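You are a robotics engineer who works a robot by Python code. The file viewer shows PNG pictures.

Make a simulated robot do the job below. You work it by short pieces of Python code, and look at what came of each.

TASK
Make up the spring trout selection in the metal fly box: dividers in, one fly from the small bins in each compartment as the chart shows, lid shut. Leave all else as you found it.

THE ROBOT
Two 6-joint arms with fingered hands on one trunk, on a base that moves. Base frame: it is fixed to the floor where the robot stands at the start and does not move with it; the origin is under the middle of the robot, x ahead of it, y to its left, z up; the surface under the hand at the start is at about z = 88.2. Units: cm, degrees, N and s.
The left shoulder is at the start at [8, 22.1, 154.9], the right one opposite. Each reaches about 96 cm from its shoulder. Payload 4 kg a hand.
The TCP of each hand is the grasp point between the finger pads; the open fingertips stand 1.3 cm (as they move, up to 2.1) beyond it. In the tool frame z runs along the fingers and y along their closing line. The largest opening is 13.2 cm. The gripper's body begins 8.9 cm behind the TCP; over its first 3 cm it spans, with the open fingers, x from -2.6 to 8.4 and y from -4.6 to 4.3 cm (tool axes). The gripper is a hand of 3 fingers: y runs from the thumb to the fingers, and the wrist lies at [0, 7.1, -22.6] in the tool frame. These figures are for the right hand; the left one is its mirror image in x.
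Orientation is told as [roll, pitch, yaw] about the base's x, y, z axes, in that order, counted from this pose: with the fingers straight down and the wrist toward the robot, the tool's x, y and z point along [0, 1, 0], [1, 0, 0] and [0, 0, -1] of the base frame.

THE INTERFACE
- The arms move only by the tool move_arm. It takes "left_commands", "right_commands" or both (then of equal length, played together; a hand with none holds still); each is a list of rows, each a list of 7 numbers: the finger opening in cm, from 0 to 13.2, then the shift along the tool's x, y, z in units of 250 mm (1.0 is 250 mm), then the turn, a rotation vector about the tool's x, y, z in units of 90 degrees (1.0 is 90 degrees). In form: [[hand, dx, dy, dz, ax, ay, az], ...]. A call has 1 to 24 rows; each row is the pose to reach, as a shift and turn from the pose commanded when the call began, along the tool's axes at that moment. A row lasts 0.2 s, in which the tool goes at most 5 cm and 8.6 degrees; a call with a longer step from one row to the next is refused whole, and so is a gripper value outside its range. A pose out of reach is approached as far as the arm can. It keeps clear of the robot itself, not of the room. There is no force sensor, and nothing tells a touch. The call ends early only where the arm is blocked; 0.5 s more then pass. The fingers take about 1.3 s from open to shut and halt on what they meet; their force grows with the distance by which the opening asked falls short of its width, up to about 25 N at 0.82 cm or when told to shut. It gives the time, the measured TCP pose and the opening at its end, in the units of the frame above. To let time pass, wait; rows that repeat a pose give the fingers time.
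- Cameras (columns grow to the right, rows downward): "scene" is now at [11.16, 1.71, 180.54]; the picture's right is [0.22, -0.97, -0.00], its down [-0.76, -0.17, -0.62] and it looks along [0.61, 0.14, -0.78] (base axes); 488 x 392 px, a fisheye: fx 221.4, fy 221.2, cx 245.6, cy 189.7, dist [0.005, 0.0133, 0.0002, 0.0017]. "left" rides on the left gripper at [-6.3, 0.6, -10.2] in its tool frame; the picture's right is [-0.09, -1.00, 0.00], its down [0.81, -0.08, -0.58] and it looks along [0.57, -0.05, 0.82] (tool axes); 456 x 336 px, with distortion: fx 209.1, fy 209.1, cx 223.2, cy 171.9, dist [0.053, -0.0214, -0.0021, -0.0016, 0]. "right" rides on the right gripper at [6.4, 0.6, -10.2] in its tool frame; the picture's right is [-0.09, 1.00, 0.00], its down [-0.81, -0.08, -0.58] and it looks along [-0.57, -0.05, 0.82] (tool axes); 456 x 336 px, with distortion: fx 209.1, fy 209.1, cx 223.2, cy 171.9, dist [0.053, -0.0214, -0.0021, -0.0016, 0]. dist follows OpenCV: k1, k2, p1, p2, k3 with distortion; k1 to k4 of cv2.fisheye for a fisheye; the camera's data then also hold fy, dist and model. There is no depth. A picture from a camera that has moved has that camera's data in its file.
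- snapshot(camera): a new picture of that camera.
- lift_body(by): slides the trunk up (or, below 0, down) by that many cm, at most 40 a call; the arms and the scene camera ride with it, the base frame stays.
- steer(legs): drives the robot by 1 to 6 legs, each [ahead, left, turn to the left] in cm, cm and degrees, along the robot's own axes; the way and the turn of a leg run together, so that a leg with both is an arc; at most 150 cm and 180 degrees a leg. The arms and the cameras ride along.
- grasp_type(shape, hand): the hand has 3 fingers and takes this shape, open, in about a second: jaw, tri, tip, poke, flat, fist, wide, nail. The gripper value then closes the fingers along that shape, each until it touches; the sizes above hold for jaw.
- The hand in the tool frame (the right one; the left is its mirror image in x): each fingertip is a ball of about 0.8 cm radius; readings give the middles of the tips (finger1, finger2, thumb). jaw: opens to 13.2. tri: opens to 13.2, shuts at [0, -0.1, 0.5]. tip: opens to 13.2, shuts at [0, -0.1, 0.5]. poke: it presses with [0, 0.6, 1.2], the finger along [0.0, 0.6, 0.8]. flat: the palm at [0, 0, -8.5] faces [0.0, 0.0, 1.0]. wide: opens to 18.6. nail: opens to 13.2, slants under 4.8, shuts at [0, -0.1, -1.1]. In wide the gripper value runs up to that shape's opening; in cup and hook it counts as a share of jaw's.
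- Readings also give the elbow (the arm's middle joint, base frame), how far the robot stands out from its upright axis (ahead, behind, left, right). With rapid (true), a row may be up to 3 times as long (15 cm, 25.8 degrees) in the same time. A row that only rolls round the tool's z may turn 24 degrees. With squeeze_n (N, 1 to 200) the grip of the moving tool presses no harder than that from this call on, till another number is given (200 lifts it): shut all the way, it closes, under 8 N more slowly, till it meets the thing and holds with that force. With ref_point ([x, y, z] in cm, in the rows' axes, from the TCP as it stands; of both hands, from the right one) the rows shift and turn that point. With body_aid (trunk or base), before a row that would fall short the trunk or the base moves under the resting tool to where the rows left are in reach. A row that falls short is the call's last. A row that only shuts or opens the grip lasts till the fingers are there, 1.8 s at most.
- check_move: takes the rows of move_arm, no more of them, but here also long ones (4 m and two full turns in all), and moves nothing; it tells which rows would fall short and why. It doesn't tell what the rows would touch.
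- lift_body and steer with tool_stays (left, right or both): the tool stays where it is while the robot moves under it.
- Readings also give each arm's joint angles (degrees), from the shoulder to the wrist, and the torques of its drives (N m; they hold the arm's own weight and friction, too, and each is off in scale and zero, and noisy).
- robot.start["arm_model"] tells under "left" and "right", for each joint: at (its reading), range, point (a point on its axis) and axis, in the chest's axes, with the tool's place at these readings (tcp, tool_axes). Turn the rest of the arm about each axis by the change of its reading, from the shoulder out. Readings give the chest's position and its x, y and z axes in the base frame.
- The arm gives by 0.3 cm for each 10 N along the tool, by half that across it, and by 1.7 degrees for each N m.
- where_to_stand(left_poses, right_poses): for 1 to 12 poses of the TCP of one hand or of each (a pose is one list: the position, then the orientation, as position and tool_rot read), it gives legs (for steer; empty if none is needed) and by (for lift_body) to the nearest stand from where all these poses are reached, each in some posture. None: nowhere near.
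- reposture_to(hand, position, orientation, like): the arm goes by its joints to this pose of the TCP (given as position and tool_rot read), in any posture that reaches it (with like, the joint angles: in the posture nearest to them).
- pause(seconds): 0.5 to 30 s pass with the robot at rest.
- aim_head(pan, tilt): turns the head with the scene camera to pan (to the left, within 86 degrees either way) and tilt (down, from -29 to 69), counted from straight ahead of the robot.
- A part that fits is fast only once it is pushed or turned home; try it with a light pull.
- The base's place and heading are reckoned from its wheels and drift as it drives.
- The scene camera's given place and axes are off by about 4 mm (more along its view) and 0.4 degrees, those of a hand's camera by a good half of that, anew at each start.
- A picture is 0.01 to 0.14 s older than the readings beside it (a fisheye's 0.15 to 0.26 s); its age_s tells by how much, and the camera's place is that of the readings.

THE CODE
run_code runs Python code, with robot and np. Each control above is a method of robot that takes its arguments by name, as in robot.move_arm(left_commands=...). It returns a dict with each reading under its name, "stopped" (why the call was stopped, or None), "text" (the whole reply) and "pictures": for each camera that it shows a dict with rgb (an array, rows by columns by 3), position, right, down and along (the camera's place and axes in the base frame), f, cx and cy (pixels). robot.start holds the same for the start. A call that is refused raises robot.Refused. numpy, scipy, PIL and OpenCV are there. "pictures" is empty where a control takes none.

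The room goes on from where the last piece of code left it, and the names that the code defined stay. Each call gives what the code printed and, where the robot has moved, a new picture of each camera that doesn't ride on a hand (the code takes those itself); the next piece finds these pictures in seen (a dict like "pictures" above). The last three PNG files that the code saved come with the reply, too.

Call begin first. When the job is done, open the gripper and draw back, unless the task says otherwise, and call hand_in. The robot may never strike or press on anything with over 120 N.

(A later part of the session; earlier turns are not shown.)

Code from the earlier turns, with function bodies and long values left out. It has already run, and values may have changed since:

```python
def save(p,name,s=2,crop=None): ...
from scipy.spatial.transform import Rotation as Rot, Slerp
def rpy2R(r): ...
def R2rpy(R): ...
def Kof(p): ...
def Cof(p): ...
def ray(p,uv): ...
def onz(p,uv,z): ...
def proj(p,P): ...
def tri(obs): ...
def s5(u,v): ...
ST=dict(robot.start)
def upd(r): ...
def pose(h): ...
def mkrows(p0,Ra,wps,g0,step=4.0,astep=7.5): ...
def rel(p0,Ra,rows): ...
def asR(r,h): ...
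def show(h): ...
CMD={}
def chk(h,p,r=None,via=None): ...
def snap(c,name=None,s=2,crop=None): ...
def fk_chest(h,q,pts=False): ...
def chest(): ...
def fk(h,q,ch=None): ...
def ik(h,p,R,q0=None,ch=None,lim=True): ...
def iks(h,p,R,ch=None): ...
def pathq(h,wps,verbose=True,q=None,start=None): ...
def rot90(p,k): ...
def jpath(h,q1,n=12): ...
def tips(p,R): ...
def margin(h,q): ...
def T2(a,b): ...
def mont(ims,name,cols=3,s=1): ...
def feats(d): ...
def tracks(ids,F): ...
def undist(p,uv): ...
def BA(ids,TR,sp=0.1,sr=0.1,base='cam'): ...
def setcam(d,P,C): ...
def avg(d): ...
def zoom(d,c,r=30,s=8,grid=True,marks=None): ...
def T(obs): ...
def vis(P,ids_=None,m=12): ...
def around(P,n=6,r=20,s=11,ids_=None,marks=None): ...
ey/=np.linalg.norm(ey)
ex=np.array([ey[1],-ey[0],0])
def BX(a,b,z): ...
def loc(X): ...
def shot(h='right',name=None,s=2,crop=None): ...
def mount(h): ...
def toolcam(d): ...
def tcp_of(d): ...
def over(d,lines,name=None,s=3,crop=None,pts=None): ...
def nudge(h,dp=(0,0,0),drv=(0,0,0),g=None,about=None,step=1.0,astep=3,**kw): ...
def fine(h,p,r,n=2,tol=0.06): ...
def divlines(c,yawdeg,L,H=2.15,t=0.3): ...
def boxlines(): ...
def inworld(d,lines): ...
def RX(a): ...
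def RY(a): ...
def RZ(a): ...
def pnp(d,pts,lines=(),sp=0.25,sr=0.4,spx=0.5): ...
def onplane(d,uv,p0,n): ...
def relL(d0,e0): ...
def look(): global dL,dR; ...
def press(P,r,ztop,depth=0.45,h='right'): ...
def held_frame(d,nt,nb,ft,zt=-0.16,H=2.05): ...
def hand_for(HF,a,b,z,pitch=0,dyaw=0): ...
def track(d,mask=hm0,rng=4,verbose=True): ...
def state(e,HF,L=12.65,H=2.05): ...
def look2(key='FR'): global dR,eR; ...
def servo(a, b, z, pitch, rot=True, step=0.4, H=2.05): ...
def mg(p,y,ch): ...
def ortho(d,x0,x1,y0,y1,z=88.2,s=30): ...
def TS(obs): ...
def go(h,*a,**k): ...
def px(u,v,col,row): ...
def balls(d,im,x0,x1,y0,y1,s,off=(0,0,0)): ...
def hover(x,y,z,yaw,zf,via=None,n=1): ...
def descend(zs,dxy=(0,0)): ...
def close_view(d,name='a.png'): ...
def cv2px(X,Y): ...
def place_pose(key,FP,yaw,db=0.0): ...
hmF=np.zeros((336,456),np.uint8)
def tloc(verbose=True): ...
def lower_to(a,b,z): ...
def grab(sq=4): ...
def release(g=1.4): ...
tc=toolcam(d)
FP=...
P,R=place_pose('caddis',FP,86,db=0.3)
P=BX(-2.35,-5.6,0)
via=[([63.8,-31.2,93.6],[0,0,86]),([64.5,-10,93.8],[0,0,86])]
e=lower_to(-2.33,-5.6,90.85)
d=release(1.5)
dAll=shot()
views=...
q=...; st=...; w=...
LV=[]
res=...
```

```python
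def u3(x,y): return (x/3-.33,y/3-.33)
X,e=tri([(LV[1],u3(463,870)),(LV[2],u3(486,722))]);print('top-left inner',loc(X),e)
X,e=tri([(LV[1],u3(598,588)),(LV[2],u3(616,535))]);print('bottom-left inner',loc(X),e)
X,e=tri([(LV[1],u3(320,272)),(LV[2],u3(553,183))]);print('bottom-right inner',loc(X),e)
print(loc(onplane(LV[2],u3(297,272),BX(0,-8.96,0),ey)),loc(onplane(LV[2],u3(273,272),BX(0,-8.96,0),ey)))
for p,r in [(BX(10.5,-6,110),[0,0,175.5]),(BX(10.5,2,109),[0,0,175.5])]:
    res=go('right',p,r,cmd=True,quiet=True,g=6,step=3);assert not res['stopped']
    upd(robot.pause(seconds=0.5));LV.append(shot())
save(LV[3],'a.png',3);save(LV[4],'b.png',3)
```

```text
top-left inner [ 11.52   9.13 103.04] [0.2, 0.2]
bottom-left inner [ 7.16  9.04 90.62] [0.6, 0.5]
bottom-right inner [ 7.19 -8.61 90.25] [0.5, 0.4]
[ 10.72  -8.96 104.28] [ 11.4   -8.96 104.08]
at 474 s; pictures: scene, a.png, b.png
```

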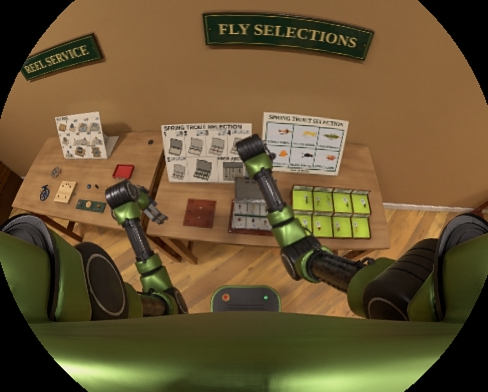

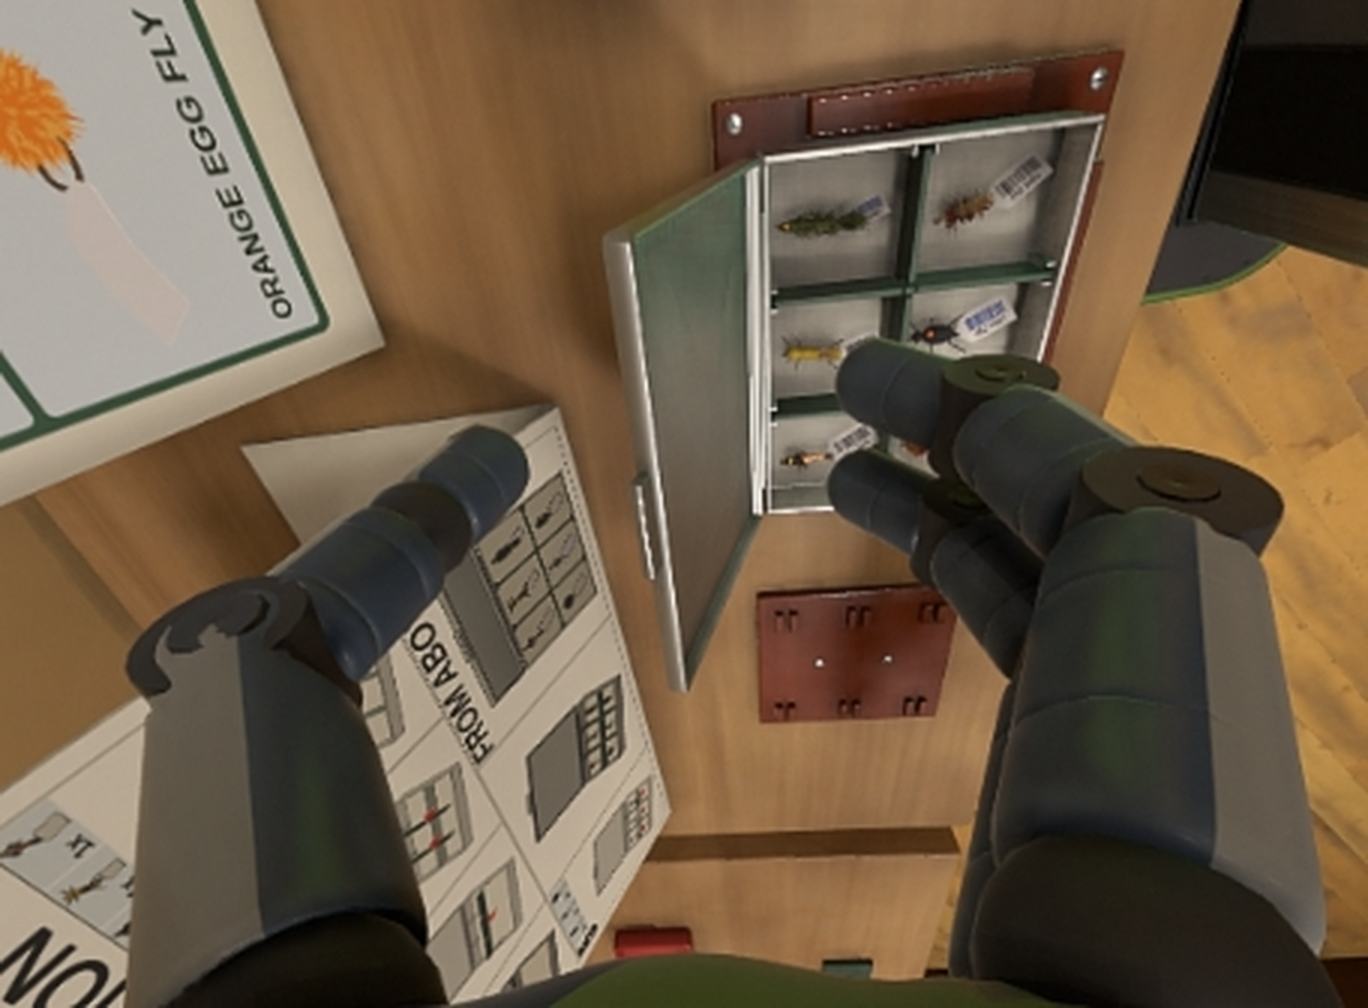

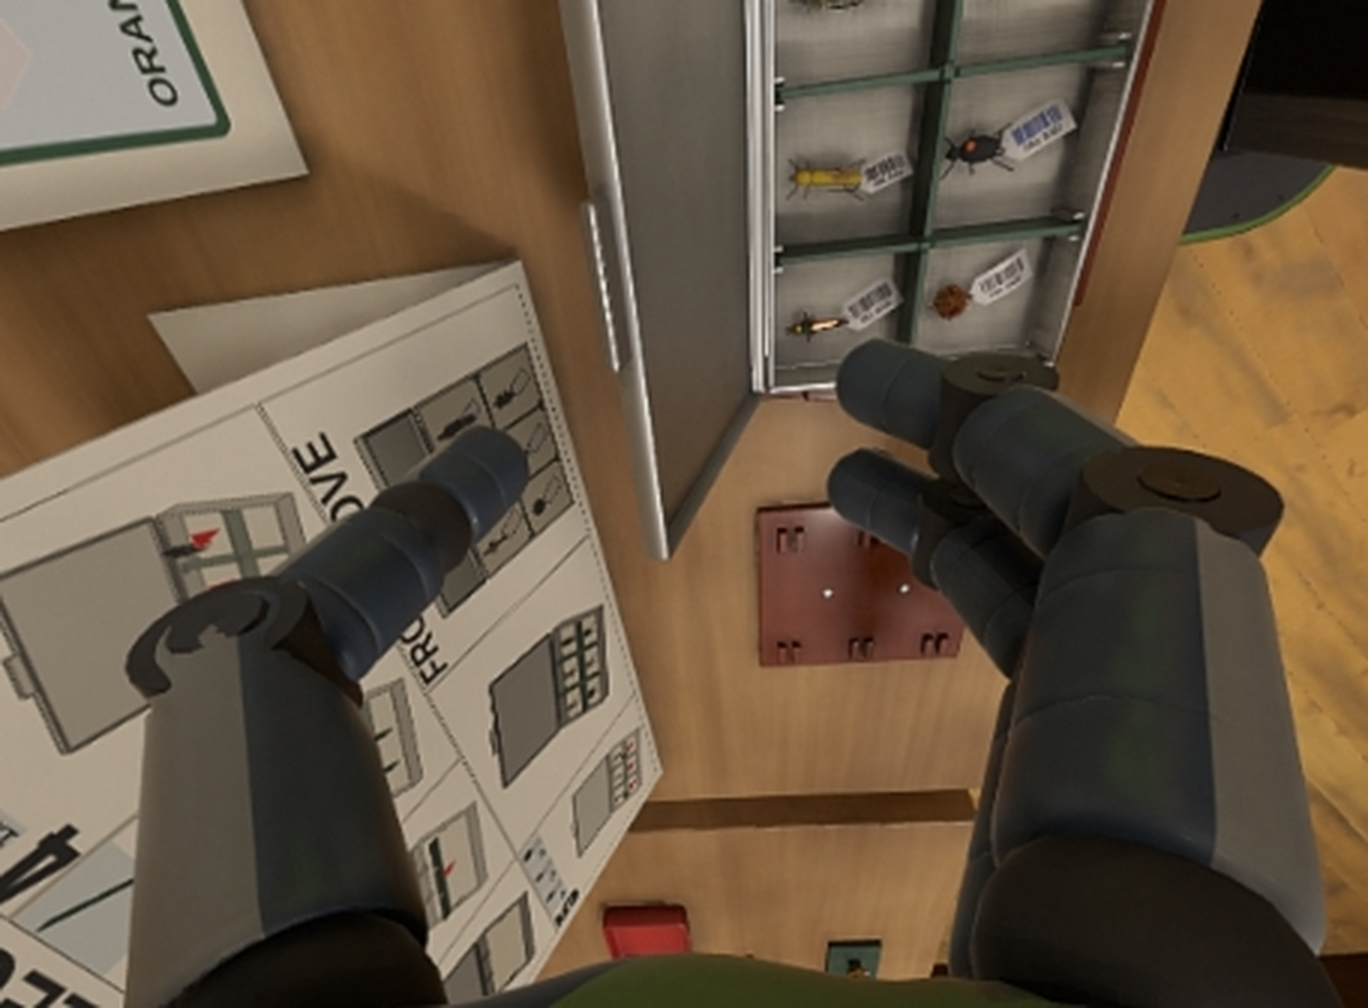

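```python
for nm,obs in dict(TLin=[(1,(463,870)),(2,(486,722)),(3,(686,692)),(4,(668,560))],TLout=[(2,(470,722)),(3,(672,690)),(4,(650,557))],TRin=[(2,(297,272)),(3,(632,237))],TRout=[(2,(273,272)),(3,(603,238))],tabR=[(3,(637,480)),(4,(589,203))],tabL=[(3,(651,578)),(4,(616,371))]).items():
    X,e=tri([(LV[i],u3(*uv)) for i,uv in obs]);print(nm,loc(X),e)
HA,HZ=6.95,90.5
def arc(th,r,off=0.35,b=0.0):
    t=np.radians(th);return BX(HA-r*np.cos(t)+off*np.sin(t),b,HZ+r*np.sin(t)+off*np.cos(t))
def Rt(tilt): return Rot.from_rotvec(-ey*tilt,degrees=True).as_matrix()@rpy2R([0,0,175.46])
print(Rt(30)[:,2])
def lidpose(th,tilt,r=12.2):
    R=Rt(tilt);return arc(th,r)-R@[0,0,0.45],R
seq=[(110,-5),(100,0),(90,5),(75,15),(60,25),(45,32),(30,38),(18,42)]
for th,ti in seq: p,R=lidpose(th,ti);print(th,loc(p),R2rpy(R).round(0))
w,Q=pathq('right',[lidpose(*s) for s in seq]);print(Q[::2].round(0))
```

```text
TLin [ 11.55   9.14 102.99] [0.1, 0.5, 0.4, 0.4]
TLout [ 12.11   8.85 103.12] [0.8, 0.6, 0.3]
TRin [ 11.53  -8.71 102.94] [0.3, 0.3]
TRout [ 12.31  -8.7  102.63] [0.3, 0.3]
tabR [ 12.28  -1.7  103.33] [0.1, 0.1]
tabL [ 12.23   2.17 103.63] [0.3, 0.4]
[ 0.498 -0.04  -0.866]
110 [ 11.49  -0.   102.29] [ -0.  -5. 175.]
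100 [  9.41  -0.   102.9 ] [  0.   0. 175.]
90 [  7.26   0.   103.15] [  0.   5. 175.]
75 [  4.01   0.   102.81] [  0.  15. 175.]
60 [  0.96   0.   101.65] [  0.  25. 175.]
45 [-1.67 -0.   99.76] [  0.  32. 175.]
30 [-3.72 -0.   97.26] [  0.  38. 175.]
18 [-4.85  0.   94.94] [  0.  42. 175.]
right worst 0 min [ -52.  -15.    0.   80.  -90.  -72. -153.] max [-21.  20.   0. 104. -15. -50. -77.] end [-52. -15.   0.  90. -90. -56. -77.]
[[ -23.   19.    0.   86.  -17.  -72. -152.]
 [ -23.   15.    0.   89.  -19.  -68. -151.]
 [ -28.    4.    0.   99.  -28.  -62. -143.]
 [ -34.   -4.    0.  104.  -42.  -54. -131.]
 [ -43.  -13.    0.  102.  -67.  -50. -105.]
 [ -52.  -15.    0.   90.  -90.  -56.  -77.]]
at 474 s; pictures: none, as the robot has not moved
```

```python
r=upd(robot.steer(legs=[[-8,0,0]]));print(r['stopped'],r['robot x, y, heading']);CMD.clear()
HA,HZ=6.92,90.5
seq=[(110,-5),(100,0),(90,5),(75,13),(60,20),(45,26),(30,31),(18,34)]
p,R=lidpose(110.4,-8)
up=p-R[:,2]*4.5
w,Q=pathq('right',[(up,R)]+[lidpose(*s) for s in seq]);assert w<0.1
res=go('right',up,R,g=2.6,step=3);assert not res['stopped']
upd(robot.pause(seconds=0.5));d=fine('right',up,R,n=1,tol=0.1)
def lidlines(th):
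    return [[arc(th,0.3,o,-8.9),arc(th,13.3,o,-8.9),arc(th,13.3,o,8.9),arc(th,0.3,o,8.9)] for o in(0,0.7)]
over(d,boxlines()+lidlines(110.4),'a.png')
```

```text
None [11.86, 15.21, 0.4]
right worst 0 min [ -39.   -6.    0.   60.  -76.  -74. -157.] max [-17.  37.   0.  95. -12. -43. -94.] end [-39.  -6.   0.  87. -76. -43. -94.]
right p [ 80.63  10.73 106.77] r [  0.2  -7.6 175.7] w 2.72 q [-17.2, 35.5, 0.0, 64.4, -12.4, -69.7, -157.0] stop None
fine err [-0.05 -0.02 -0.17] [-0.3  -0.4  -0.11]
at 479 s; pictures: scene, a.png
```

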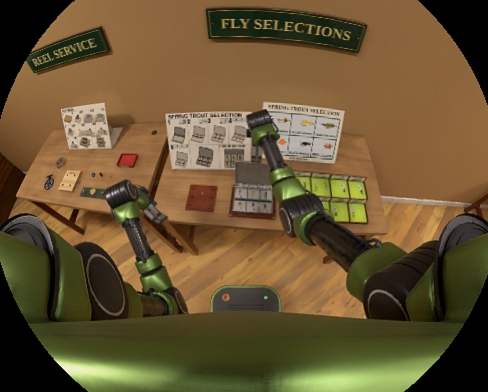

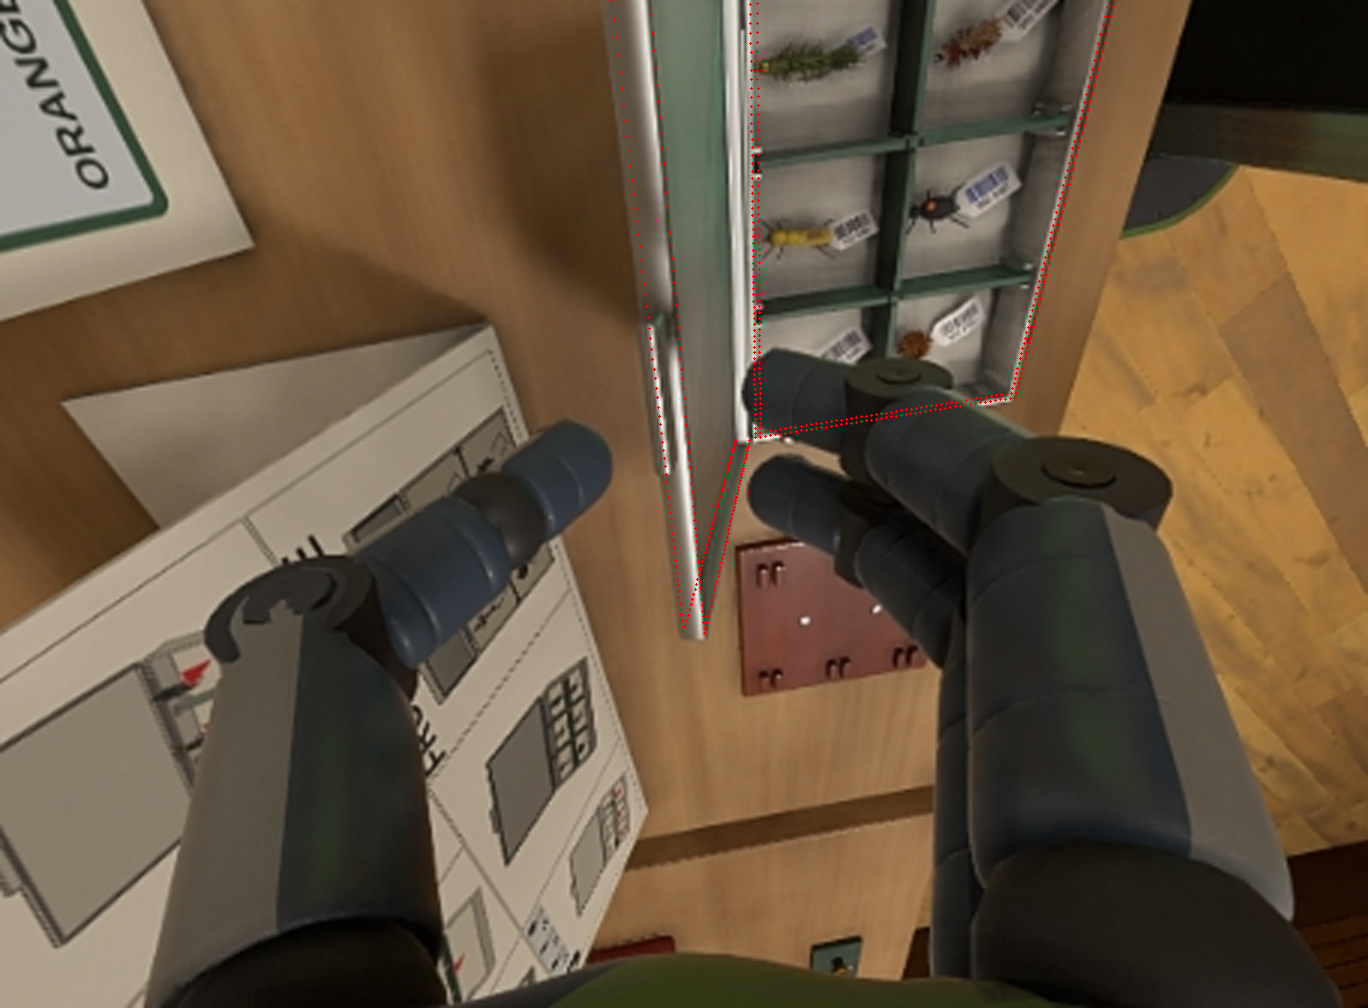

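```python
res=go('right',p,R,cmd=True,step=1.0,g=2.2);assert not res['stopped']
def tilt_of(th): return np.interp(th,[18,30,45,60,75,90,100,110.4],[34,31,26,20,13,5,0,-8])
def swing(t0,t1,r=12.2,n=None):
    ths=np.linspace(t0,t1,int(abs(t1-t0)/3)+2)[1:]
    W=[lidpose(t,tilt_of(t),r) for t in ths]
    return go('right',W[-1][0],W[-1][1],via=W[:-1],cmd=True,step=1.2)
res=swing(110.4,85);print(ST['right_fingertips'],ST['right_joint torques']);a=shot();assert not res['stopped']
res=swing(85,60);print(ST['right_fingertips'],ST['right_joint torques'])
upd(robot.pause(seconds=1));d=shot();over(d,boxlines()+lidlines(60),'a.png');shot('left','b.png',3)
```

```text
right p [ 80.03  10.66 102.46] r [ -0.2  -7.9 175.6] w 2.1 q [-17.3, 34.3, 0.0, 59.0, -12.7, -63.4, -155.3] stop None
right p [ 74.67  11.22 103.4 ] r [  0.1   7.8 175.7] w 2.08 q [-22.6, 16.2, 0.0, 85.7, -23.2, -59.6, -148.7] stop None
[[1.11, 1.89, 0.49], [-1.14, 1.95, 0.67], [-0.05, -2.13, 0.41]] [-1.37, 13.47, -0.12, 8.59, 0.04, 0.54, 0.29]
right p [ 69.45  11.51 101.88] r [ -0.2  20.2 175.5] w 2.08 q [-28.7, 2.8, 0.0, 95.8, -38.3, -50.0, -134.8] stop None
[[1.11, 1.89, 0.49], [-1.14, 1.95, 0.67], [-0.05, -2.0, 0.37]] [-1.19, 8.17, 0.25, 8.74, -0.13, 0.58, 0.32]
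at 486 s; pictures: scene, a.png, b.png
```

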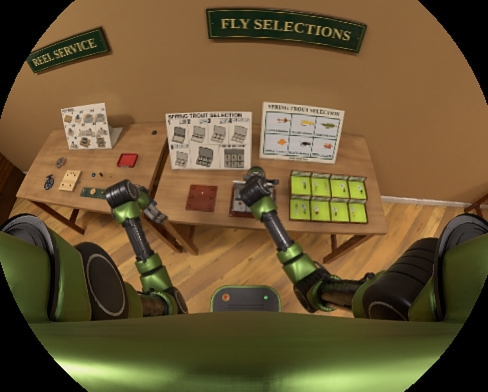

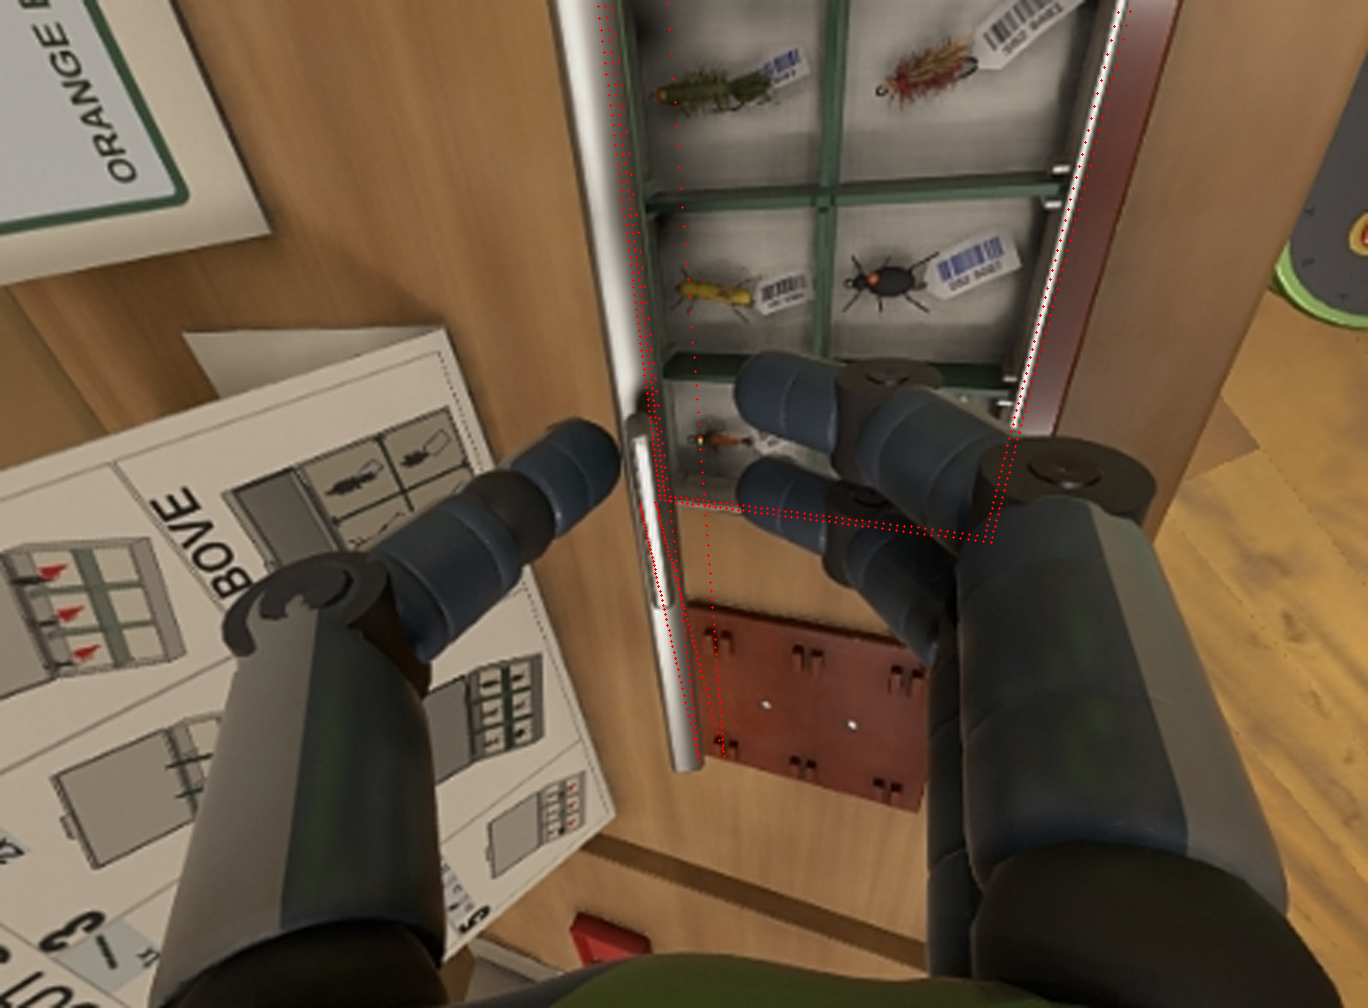

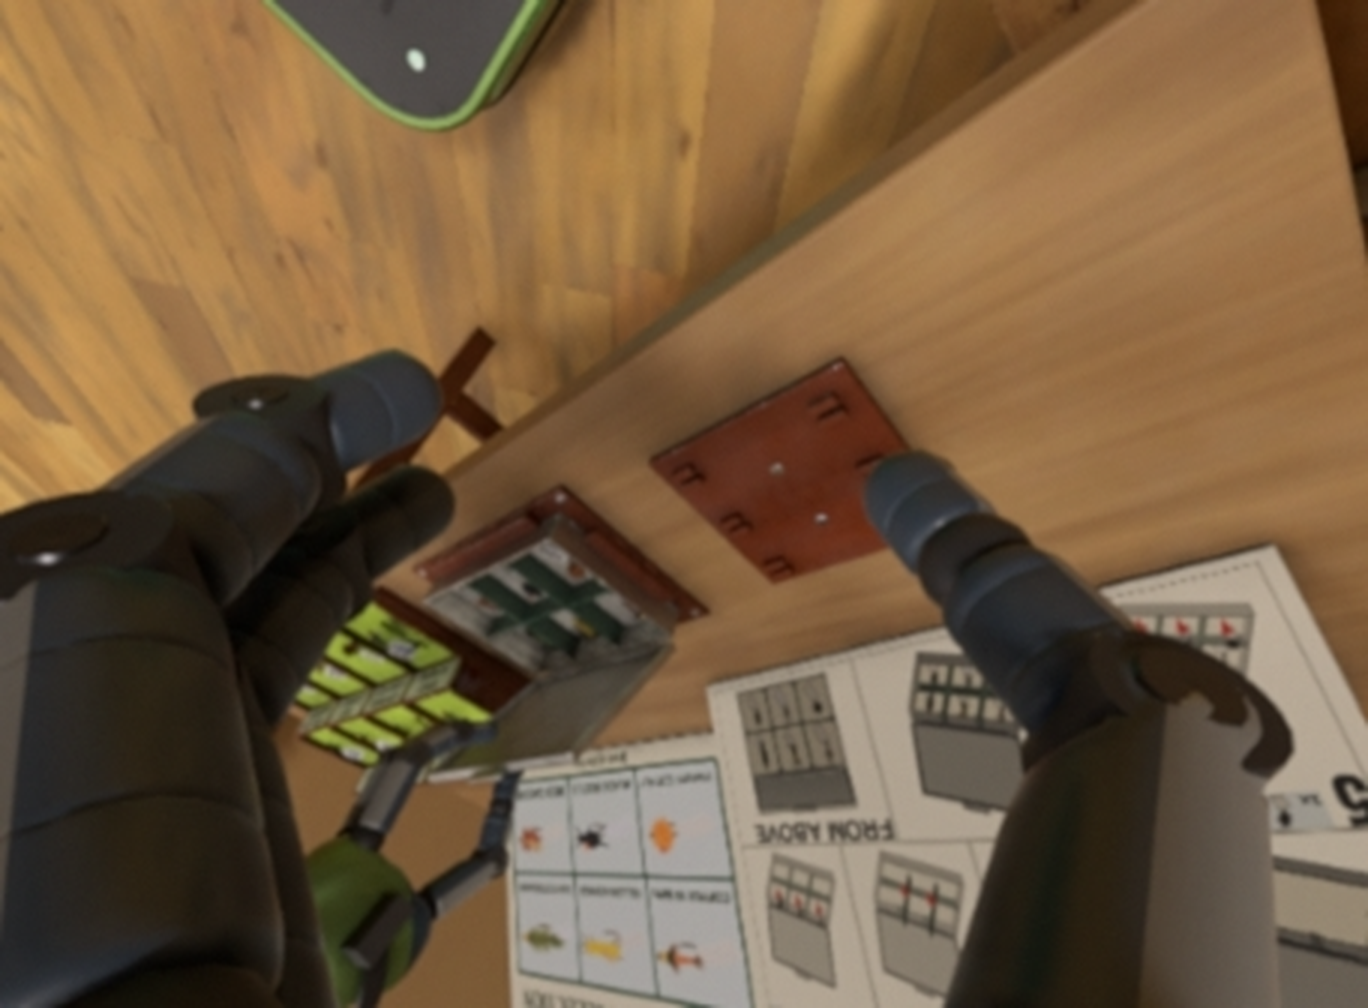

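```python
res=swing(60,40);print(ST['right_fingertips'],ST['right_joint torques']);assert not res['stopped']
res=swing(40,24);print(ST['right_fingertips'],ST['right_joint torques'])
upd(robot.pause(seconds=1));d=shot();over(d,boxlines()+lidlines(24),'a.png');l=shot('left');save(rot90(l,2),'b.png',5,(220,40,380,200))
```

```text
right p [66.12 11.74 99.43] r [ -0.2  27.8 175.4] w 2.08 q [-33.9, -4.1, 0.0, 95.7, -55.4, -44.4, -117.0] stop None
[[1.21, 2.02, 0.57], [-1.14, 1.95, 0.67], [-0.05, -2.0, 0.37]] [-1.37, 6.42, -0.28, 8.47, -0.17, 0.21, 0.17]
right p [64.23 11.99 96.39] r [ -0.2  32.4 175.3] w 2.08 q [-37.5, -6.8, 0.0, 91.1, -70.5, -42.9, -100.4] stop None
[[1.21, 2.02, 0.57], [-1.14, 1.95, 0.67], [-0.05, -2.0, 0.37]] [-1.26, 4.78, 0.7, 8.78, -0.32, 0.08, 0.29]
at 490 s; pictures: scene, a.png, b.png
```

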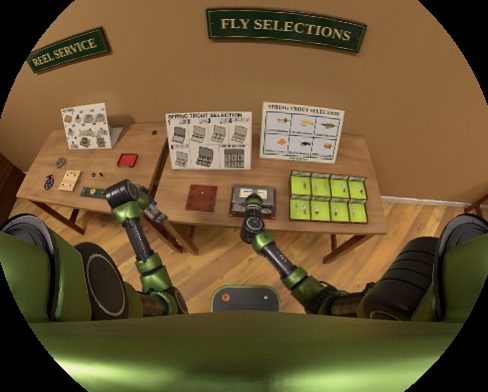

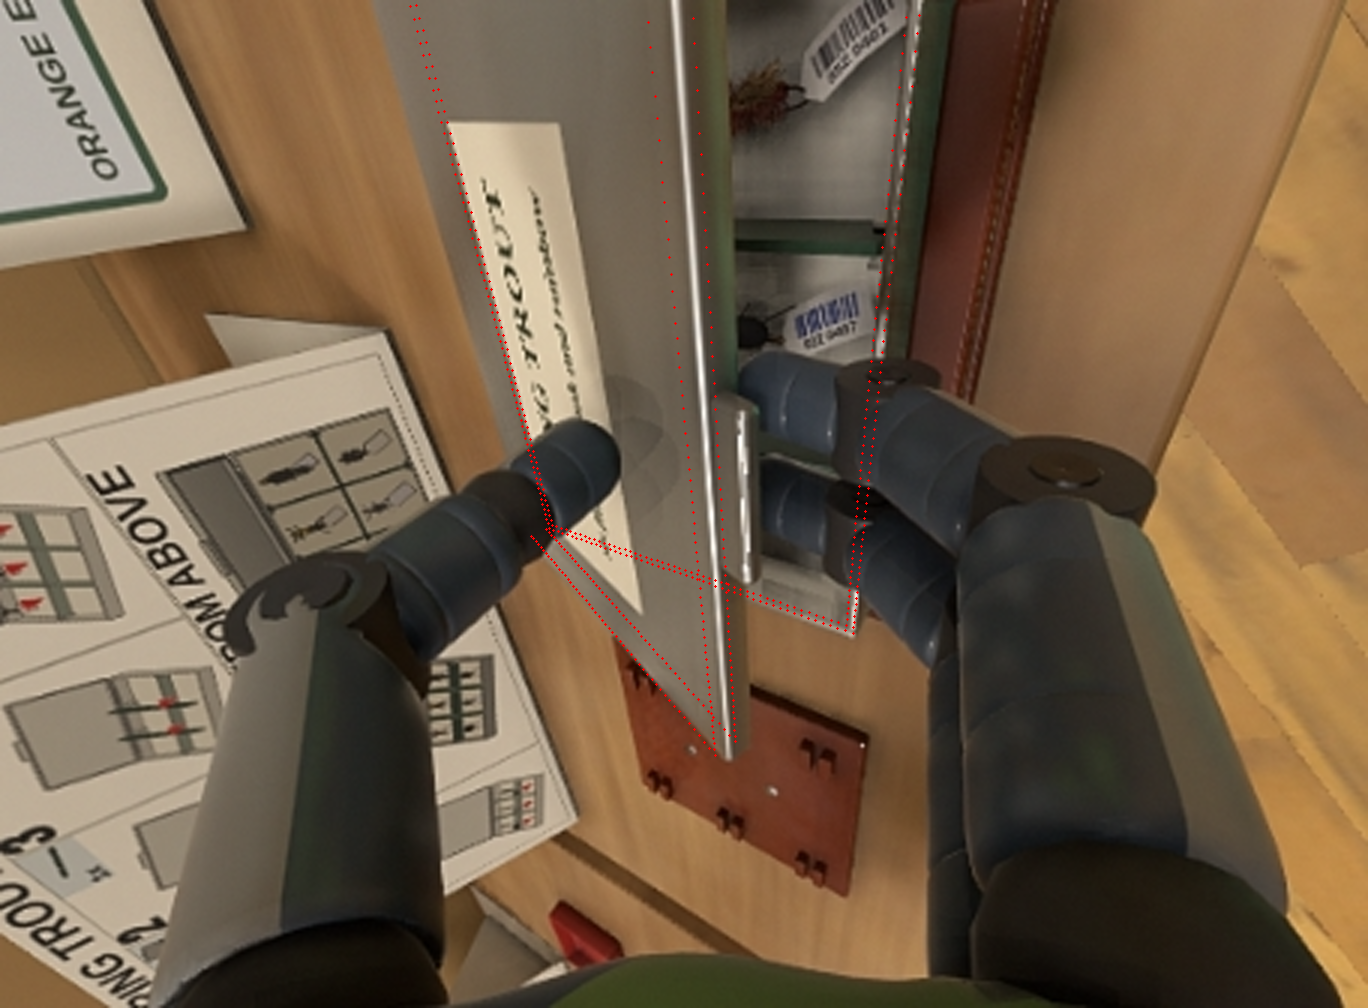

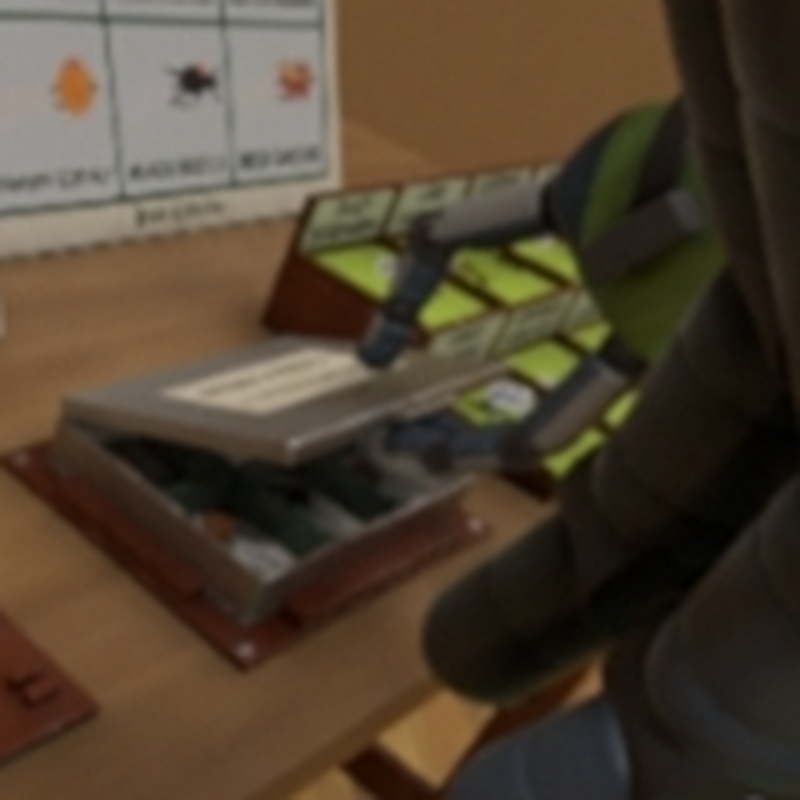

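```python
pe,Re=tcp_of(track(d,mask=hmF)) if False else tcp_of(d)
Fv=np.array([0,1.98,0.55]);print('finger',loc(pe+Re@Fv),'thumb',loc(pe+Re@[0,-2,0.4]))
F0=pe+Re@Fv;p0,Rc=CMD['right']
W=[(p0+BX(a,0,z)-F0,Rc) for a,z in((-6.7,93.6),(-7.3,92.6),(-7.65,91.7))]
w,Q=pathq('right',W);assert w<0.1
res=go('right',W[-1][0],W[-1][1],via=W[:-1],cmd=True,step=0.4);print(ST['right_fingertips'],ST['right_joint torques'])
upd(robot.pause(seconds=0.5));d=shot(name='a.png',s=3);l=shot('left');save(rot90(l,2),'b.png',5,(220,40,380,200))
```

```text
finger [-6.   -0.24 94.86] thumb [-2.72 -0.25 97.12]
right worst 0 min [-39.  -6.   0.  84. -77. -43. -96.] max [-38.  -6.   0.  87. -73. -43. -91.] end [-39.  -6.   0.  84. -77. -43. -91.]
right p [62.46 12.36 93.27] r [ -0.2  32.4 175.3] w 2.09 q [-39.8, -7.1, 0.0, 85.8, -76.5, -43.5, -91.7] stop None
[[1.21, 2.02, 0.57], [-1.14, 1.95, 0.67], [-0.05, -2.0, 0.37]] [-1.03, 5.28, -0.07, 7.93, -0.25, -0.09, 0.27]
at 493 s; pictures: scene, a.png, b.png
```

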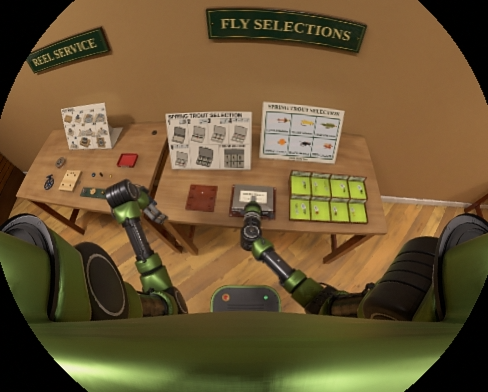

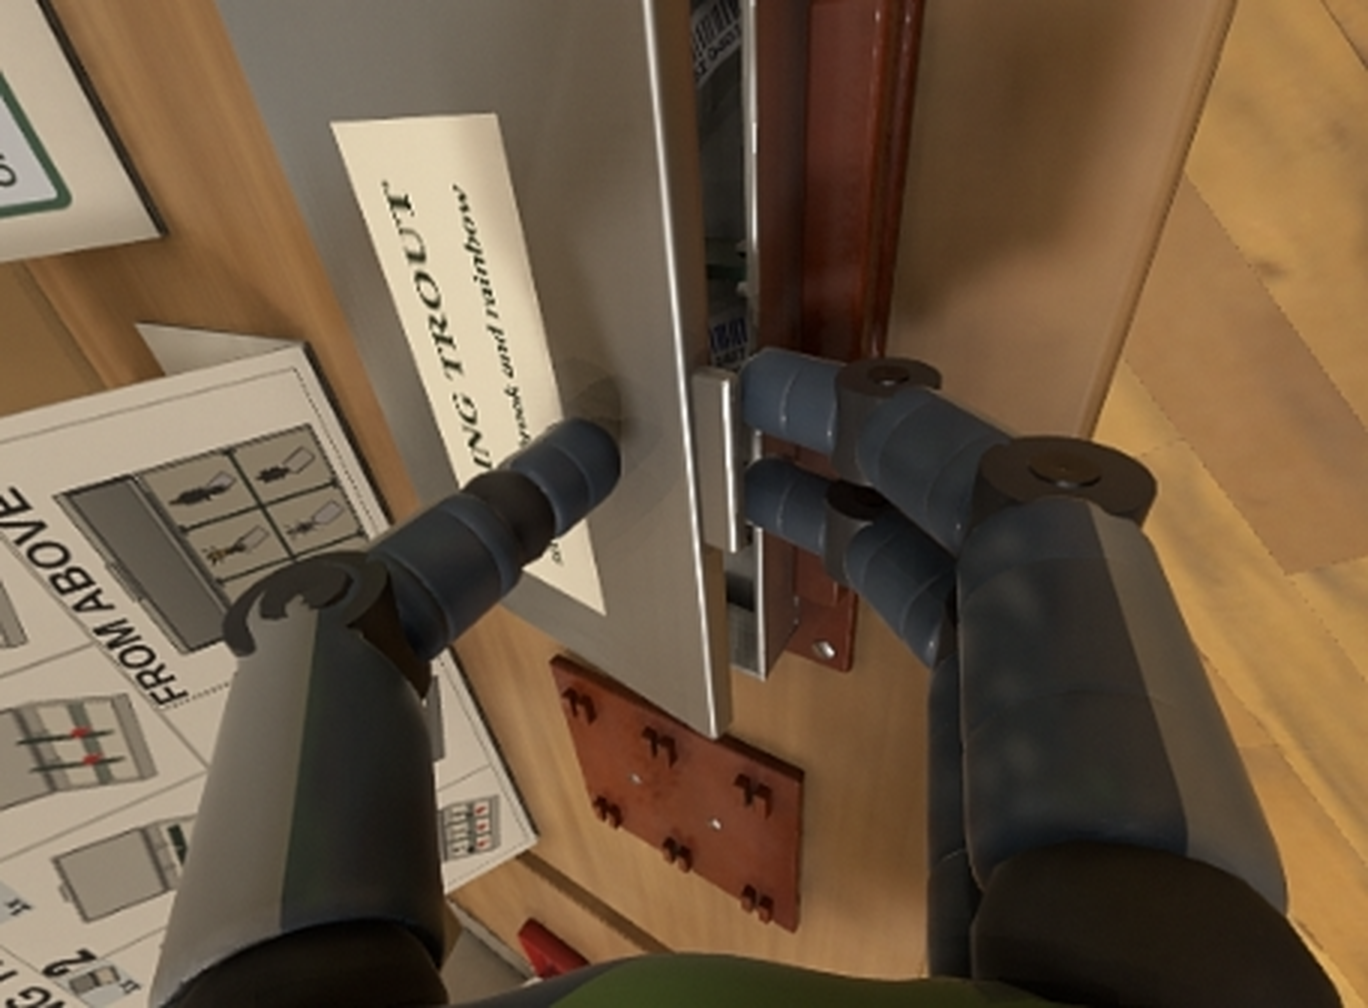

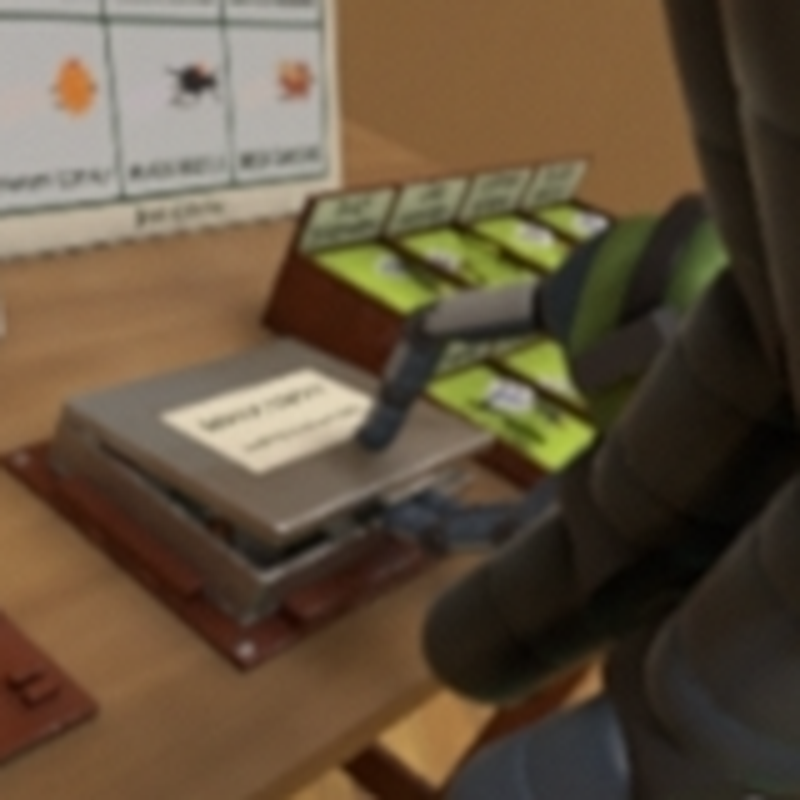

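```python
W=[(p0+BX(a,0,z)-F0,Rc) for a,z in((-7.85,91.0),(-8.3,90.75),(-9.2,90.7))]
w,Q=pathq('right',W);assert w<0.1
res=go('right',W[-1][0],W[-1][1],via=W[:-1],cmd=True,step=0.25);print(ST['right_fingertips'],ST['right_joint torques'])
upd(robot.pause(seconds=0.8));d=shot(name='a.png',s=3);l=shot('left');save(rot90(l,2),'b.png',5,(220,40,380,200))
```

```text
right worst 0 min [-41.  -7.   0.  82. -79. -44. -89.] max [-40.  -6.   0.  83. -78. -43. -88.] end [-41.  -7.   0.  83. -79. -44. -88.]
right p [61.09 12.6  92.24] r [ -0.2  32.4 175.4] w 2.09 q [-41.7, -8.1, 0.0, 84.9, -78.4, -44.8, -88.5] stop None
[[1.21, 2.02, 0.57], [-1.14, 1.95, 0.67], [-0.05, -2.0, 0.37]] [-1.03, 4.78, 0.91, 8.77, -0.34, -0.15, 0.26]
at 496 s; pictures: scene, a.png, b.png
```

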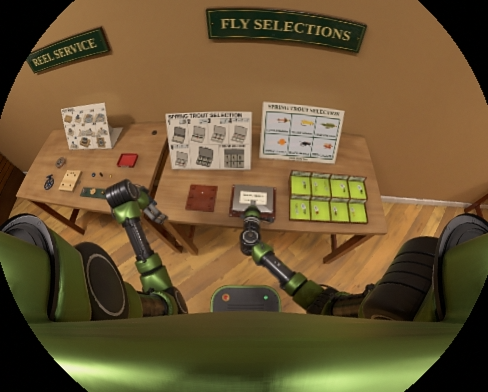

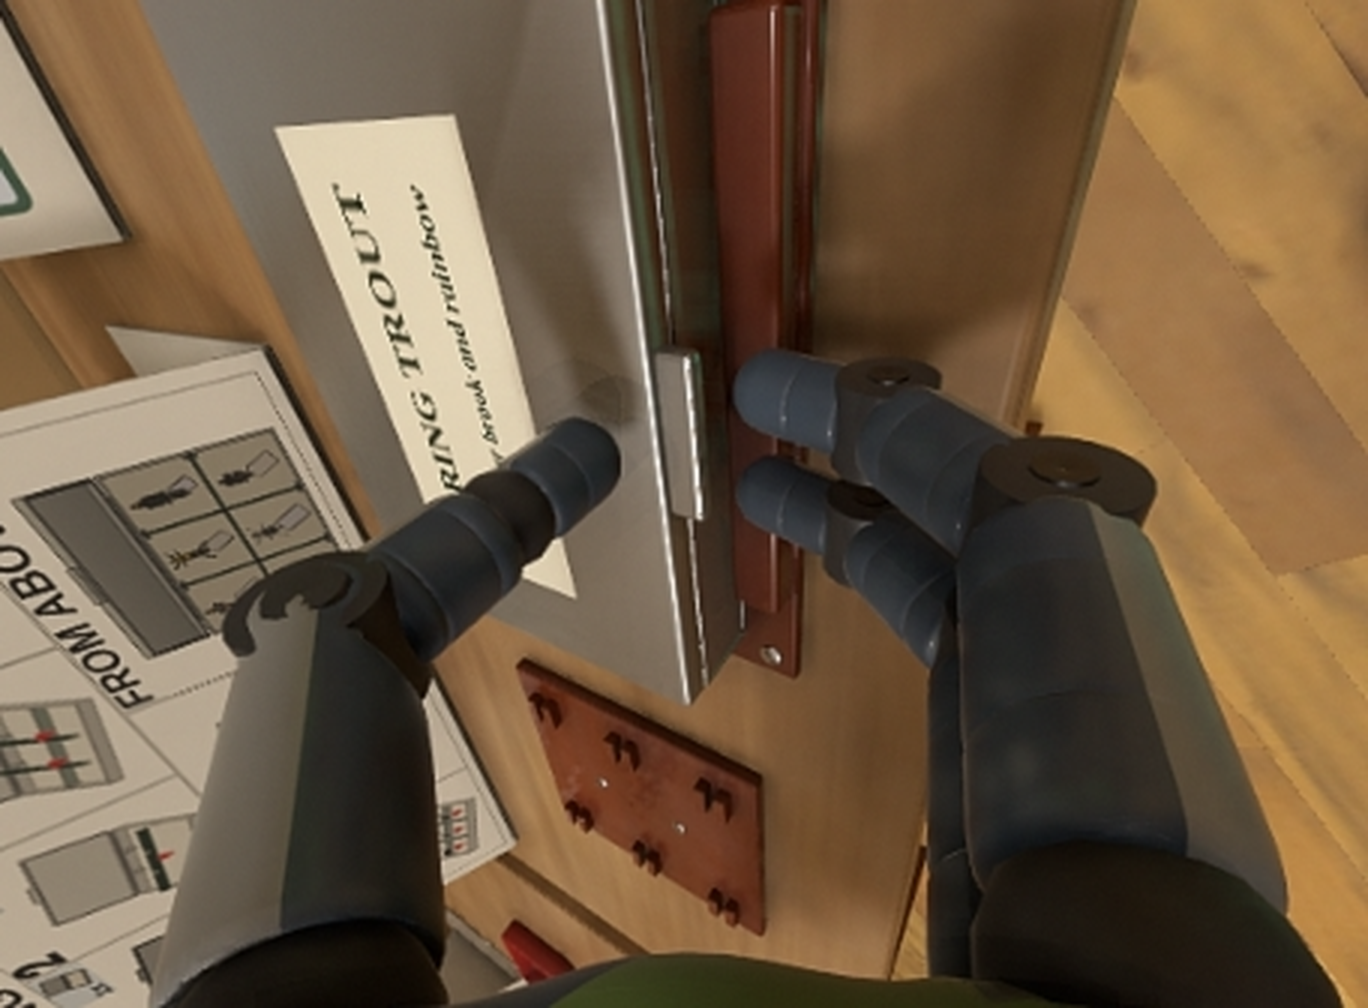

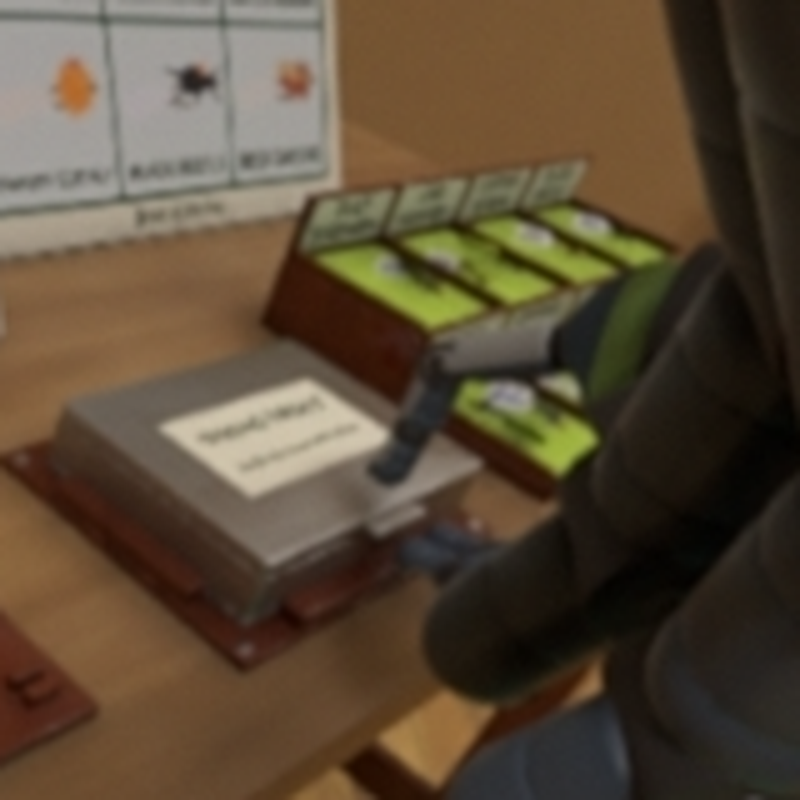

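```python
dShut0=d
res=go('right',BX(-6,0,96.5),[0,0,175.5],via=[(CMD['right'][0]+[0,0,3.5],Rc)],cmd=True,step=1.5,astep=5);assert not res['stopped']
go('right',g=0,cmd=True,squeeze_n=20,quiet=True);upd(robot.pause(seconds=0.5))
d=press(BX(-5.2,0,0),[0,0,175.5],91.15,0.75)
l=shot('left');save(rot90(l,2),'b.png',5,(220,40,380,200))
w,Q=pathq('right',[(CMD['right'][0]+[-4,0,2],Rt(15)),(p0+BX(-11,0,92)-F0,Rc)])
```

```text
right p [62.31 12.16 96.67] r [  0.    0.2 175.9] w 2.09 q [-28.6, 3.0, 0.0, 93.3, -23.2, -62.8, -142.5] stop None
DEVIATION 0.77 0.2
DEVIATION 1.13 0.3
[(np.float64(92.47), np.float64(92.63), [-0.5, -0.0]), (np.float64(92.06), np.float64(92.5), [-1.5, -3.3]), (np.float64(91.64), np.float64(92.44), [-4.2, -6.7])]
right worst 0 min [ -44.  -10.    0.   88.  -77.  -55. -133.] max [-32.  -0.   0.  96. -32. -47. -90.] end [-44. -10.   0.  88. -77. -47. -90.]
at 507 s; pictures: scene, b.png
```

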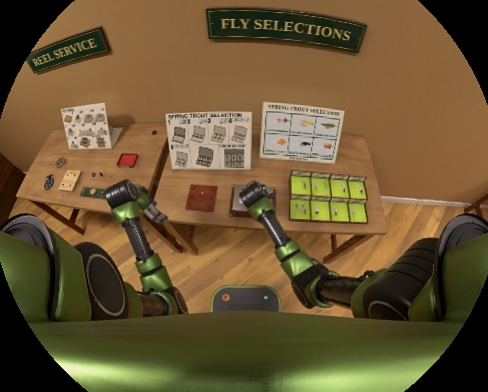

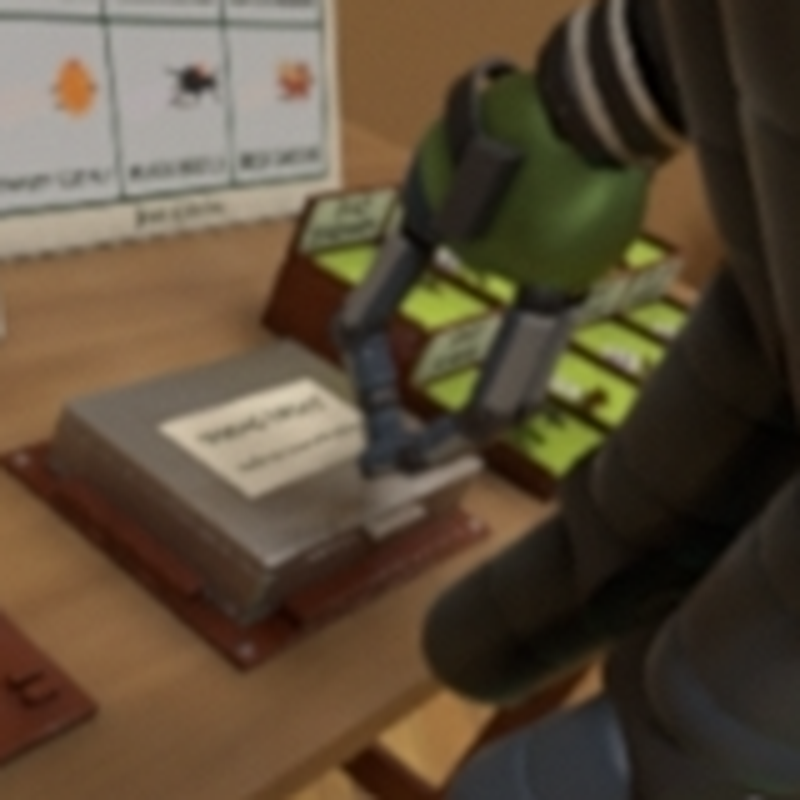

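```python
go('right',CMD['right'][0]+[0,0,3],cmd=True,quiet=True)
tg=BX(-12,0,96);Rv=Rt(30)
w,Q=pathq('right',[(tg,Rv)]);assert w<0.1
res=go('right',tg,Rv,cmd=True,g=9,step=2);upd(robot.pause(seconds=1));d=shot(name='a.png',s=3)
W=[([60,-5,103],[0,0,140]),([64,-26,105],[0,0,95])]
w,Q=pathq('right',W);assert w<0.1
res=go('right',*W[-1],via=W[:-1],cmd=True,g=13.2,step=3);upd(robot.pause(seconds=1));d=shot();save(rot90(d,2),'b.png',3)
```

```text
right worst 0 min [ -47.  -13.    0.   95.  -69.  -58. -136.] max [-32.  -0.   0.  98. -31. -51. -99.] end [-47. -13.   0.  97. -69. -52. -99.]
right p [56.63 12.58 96.25] r [ -0.1  30.1 175.6] w 9.0 q [-46.6, -14.0, 0.0, 98.5, -69.0, -51.7, -98.8] stop None
right worst 0 min [ -42.  -14.    0.   95.  -61.  -91. -132.] max [  16.   12.    0.  111.  -30.  -54. -105.] end [  16.   12.    0.   95.  -37.  -91. -117.]
right p [ 63.74 -26.34 105.16] r [ 0.   0.  95.4] w 13.2 q [16.4, 11.4, 0.0, 96.9, -36.7, -90.9, -117.9] stop None
at 515 s; pictures: scene, a.png, b.png
```

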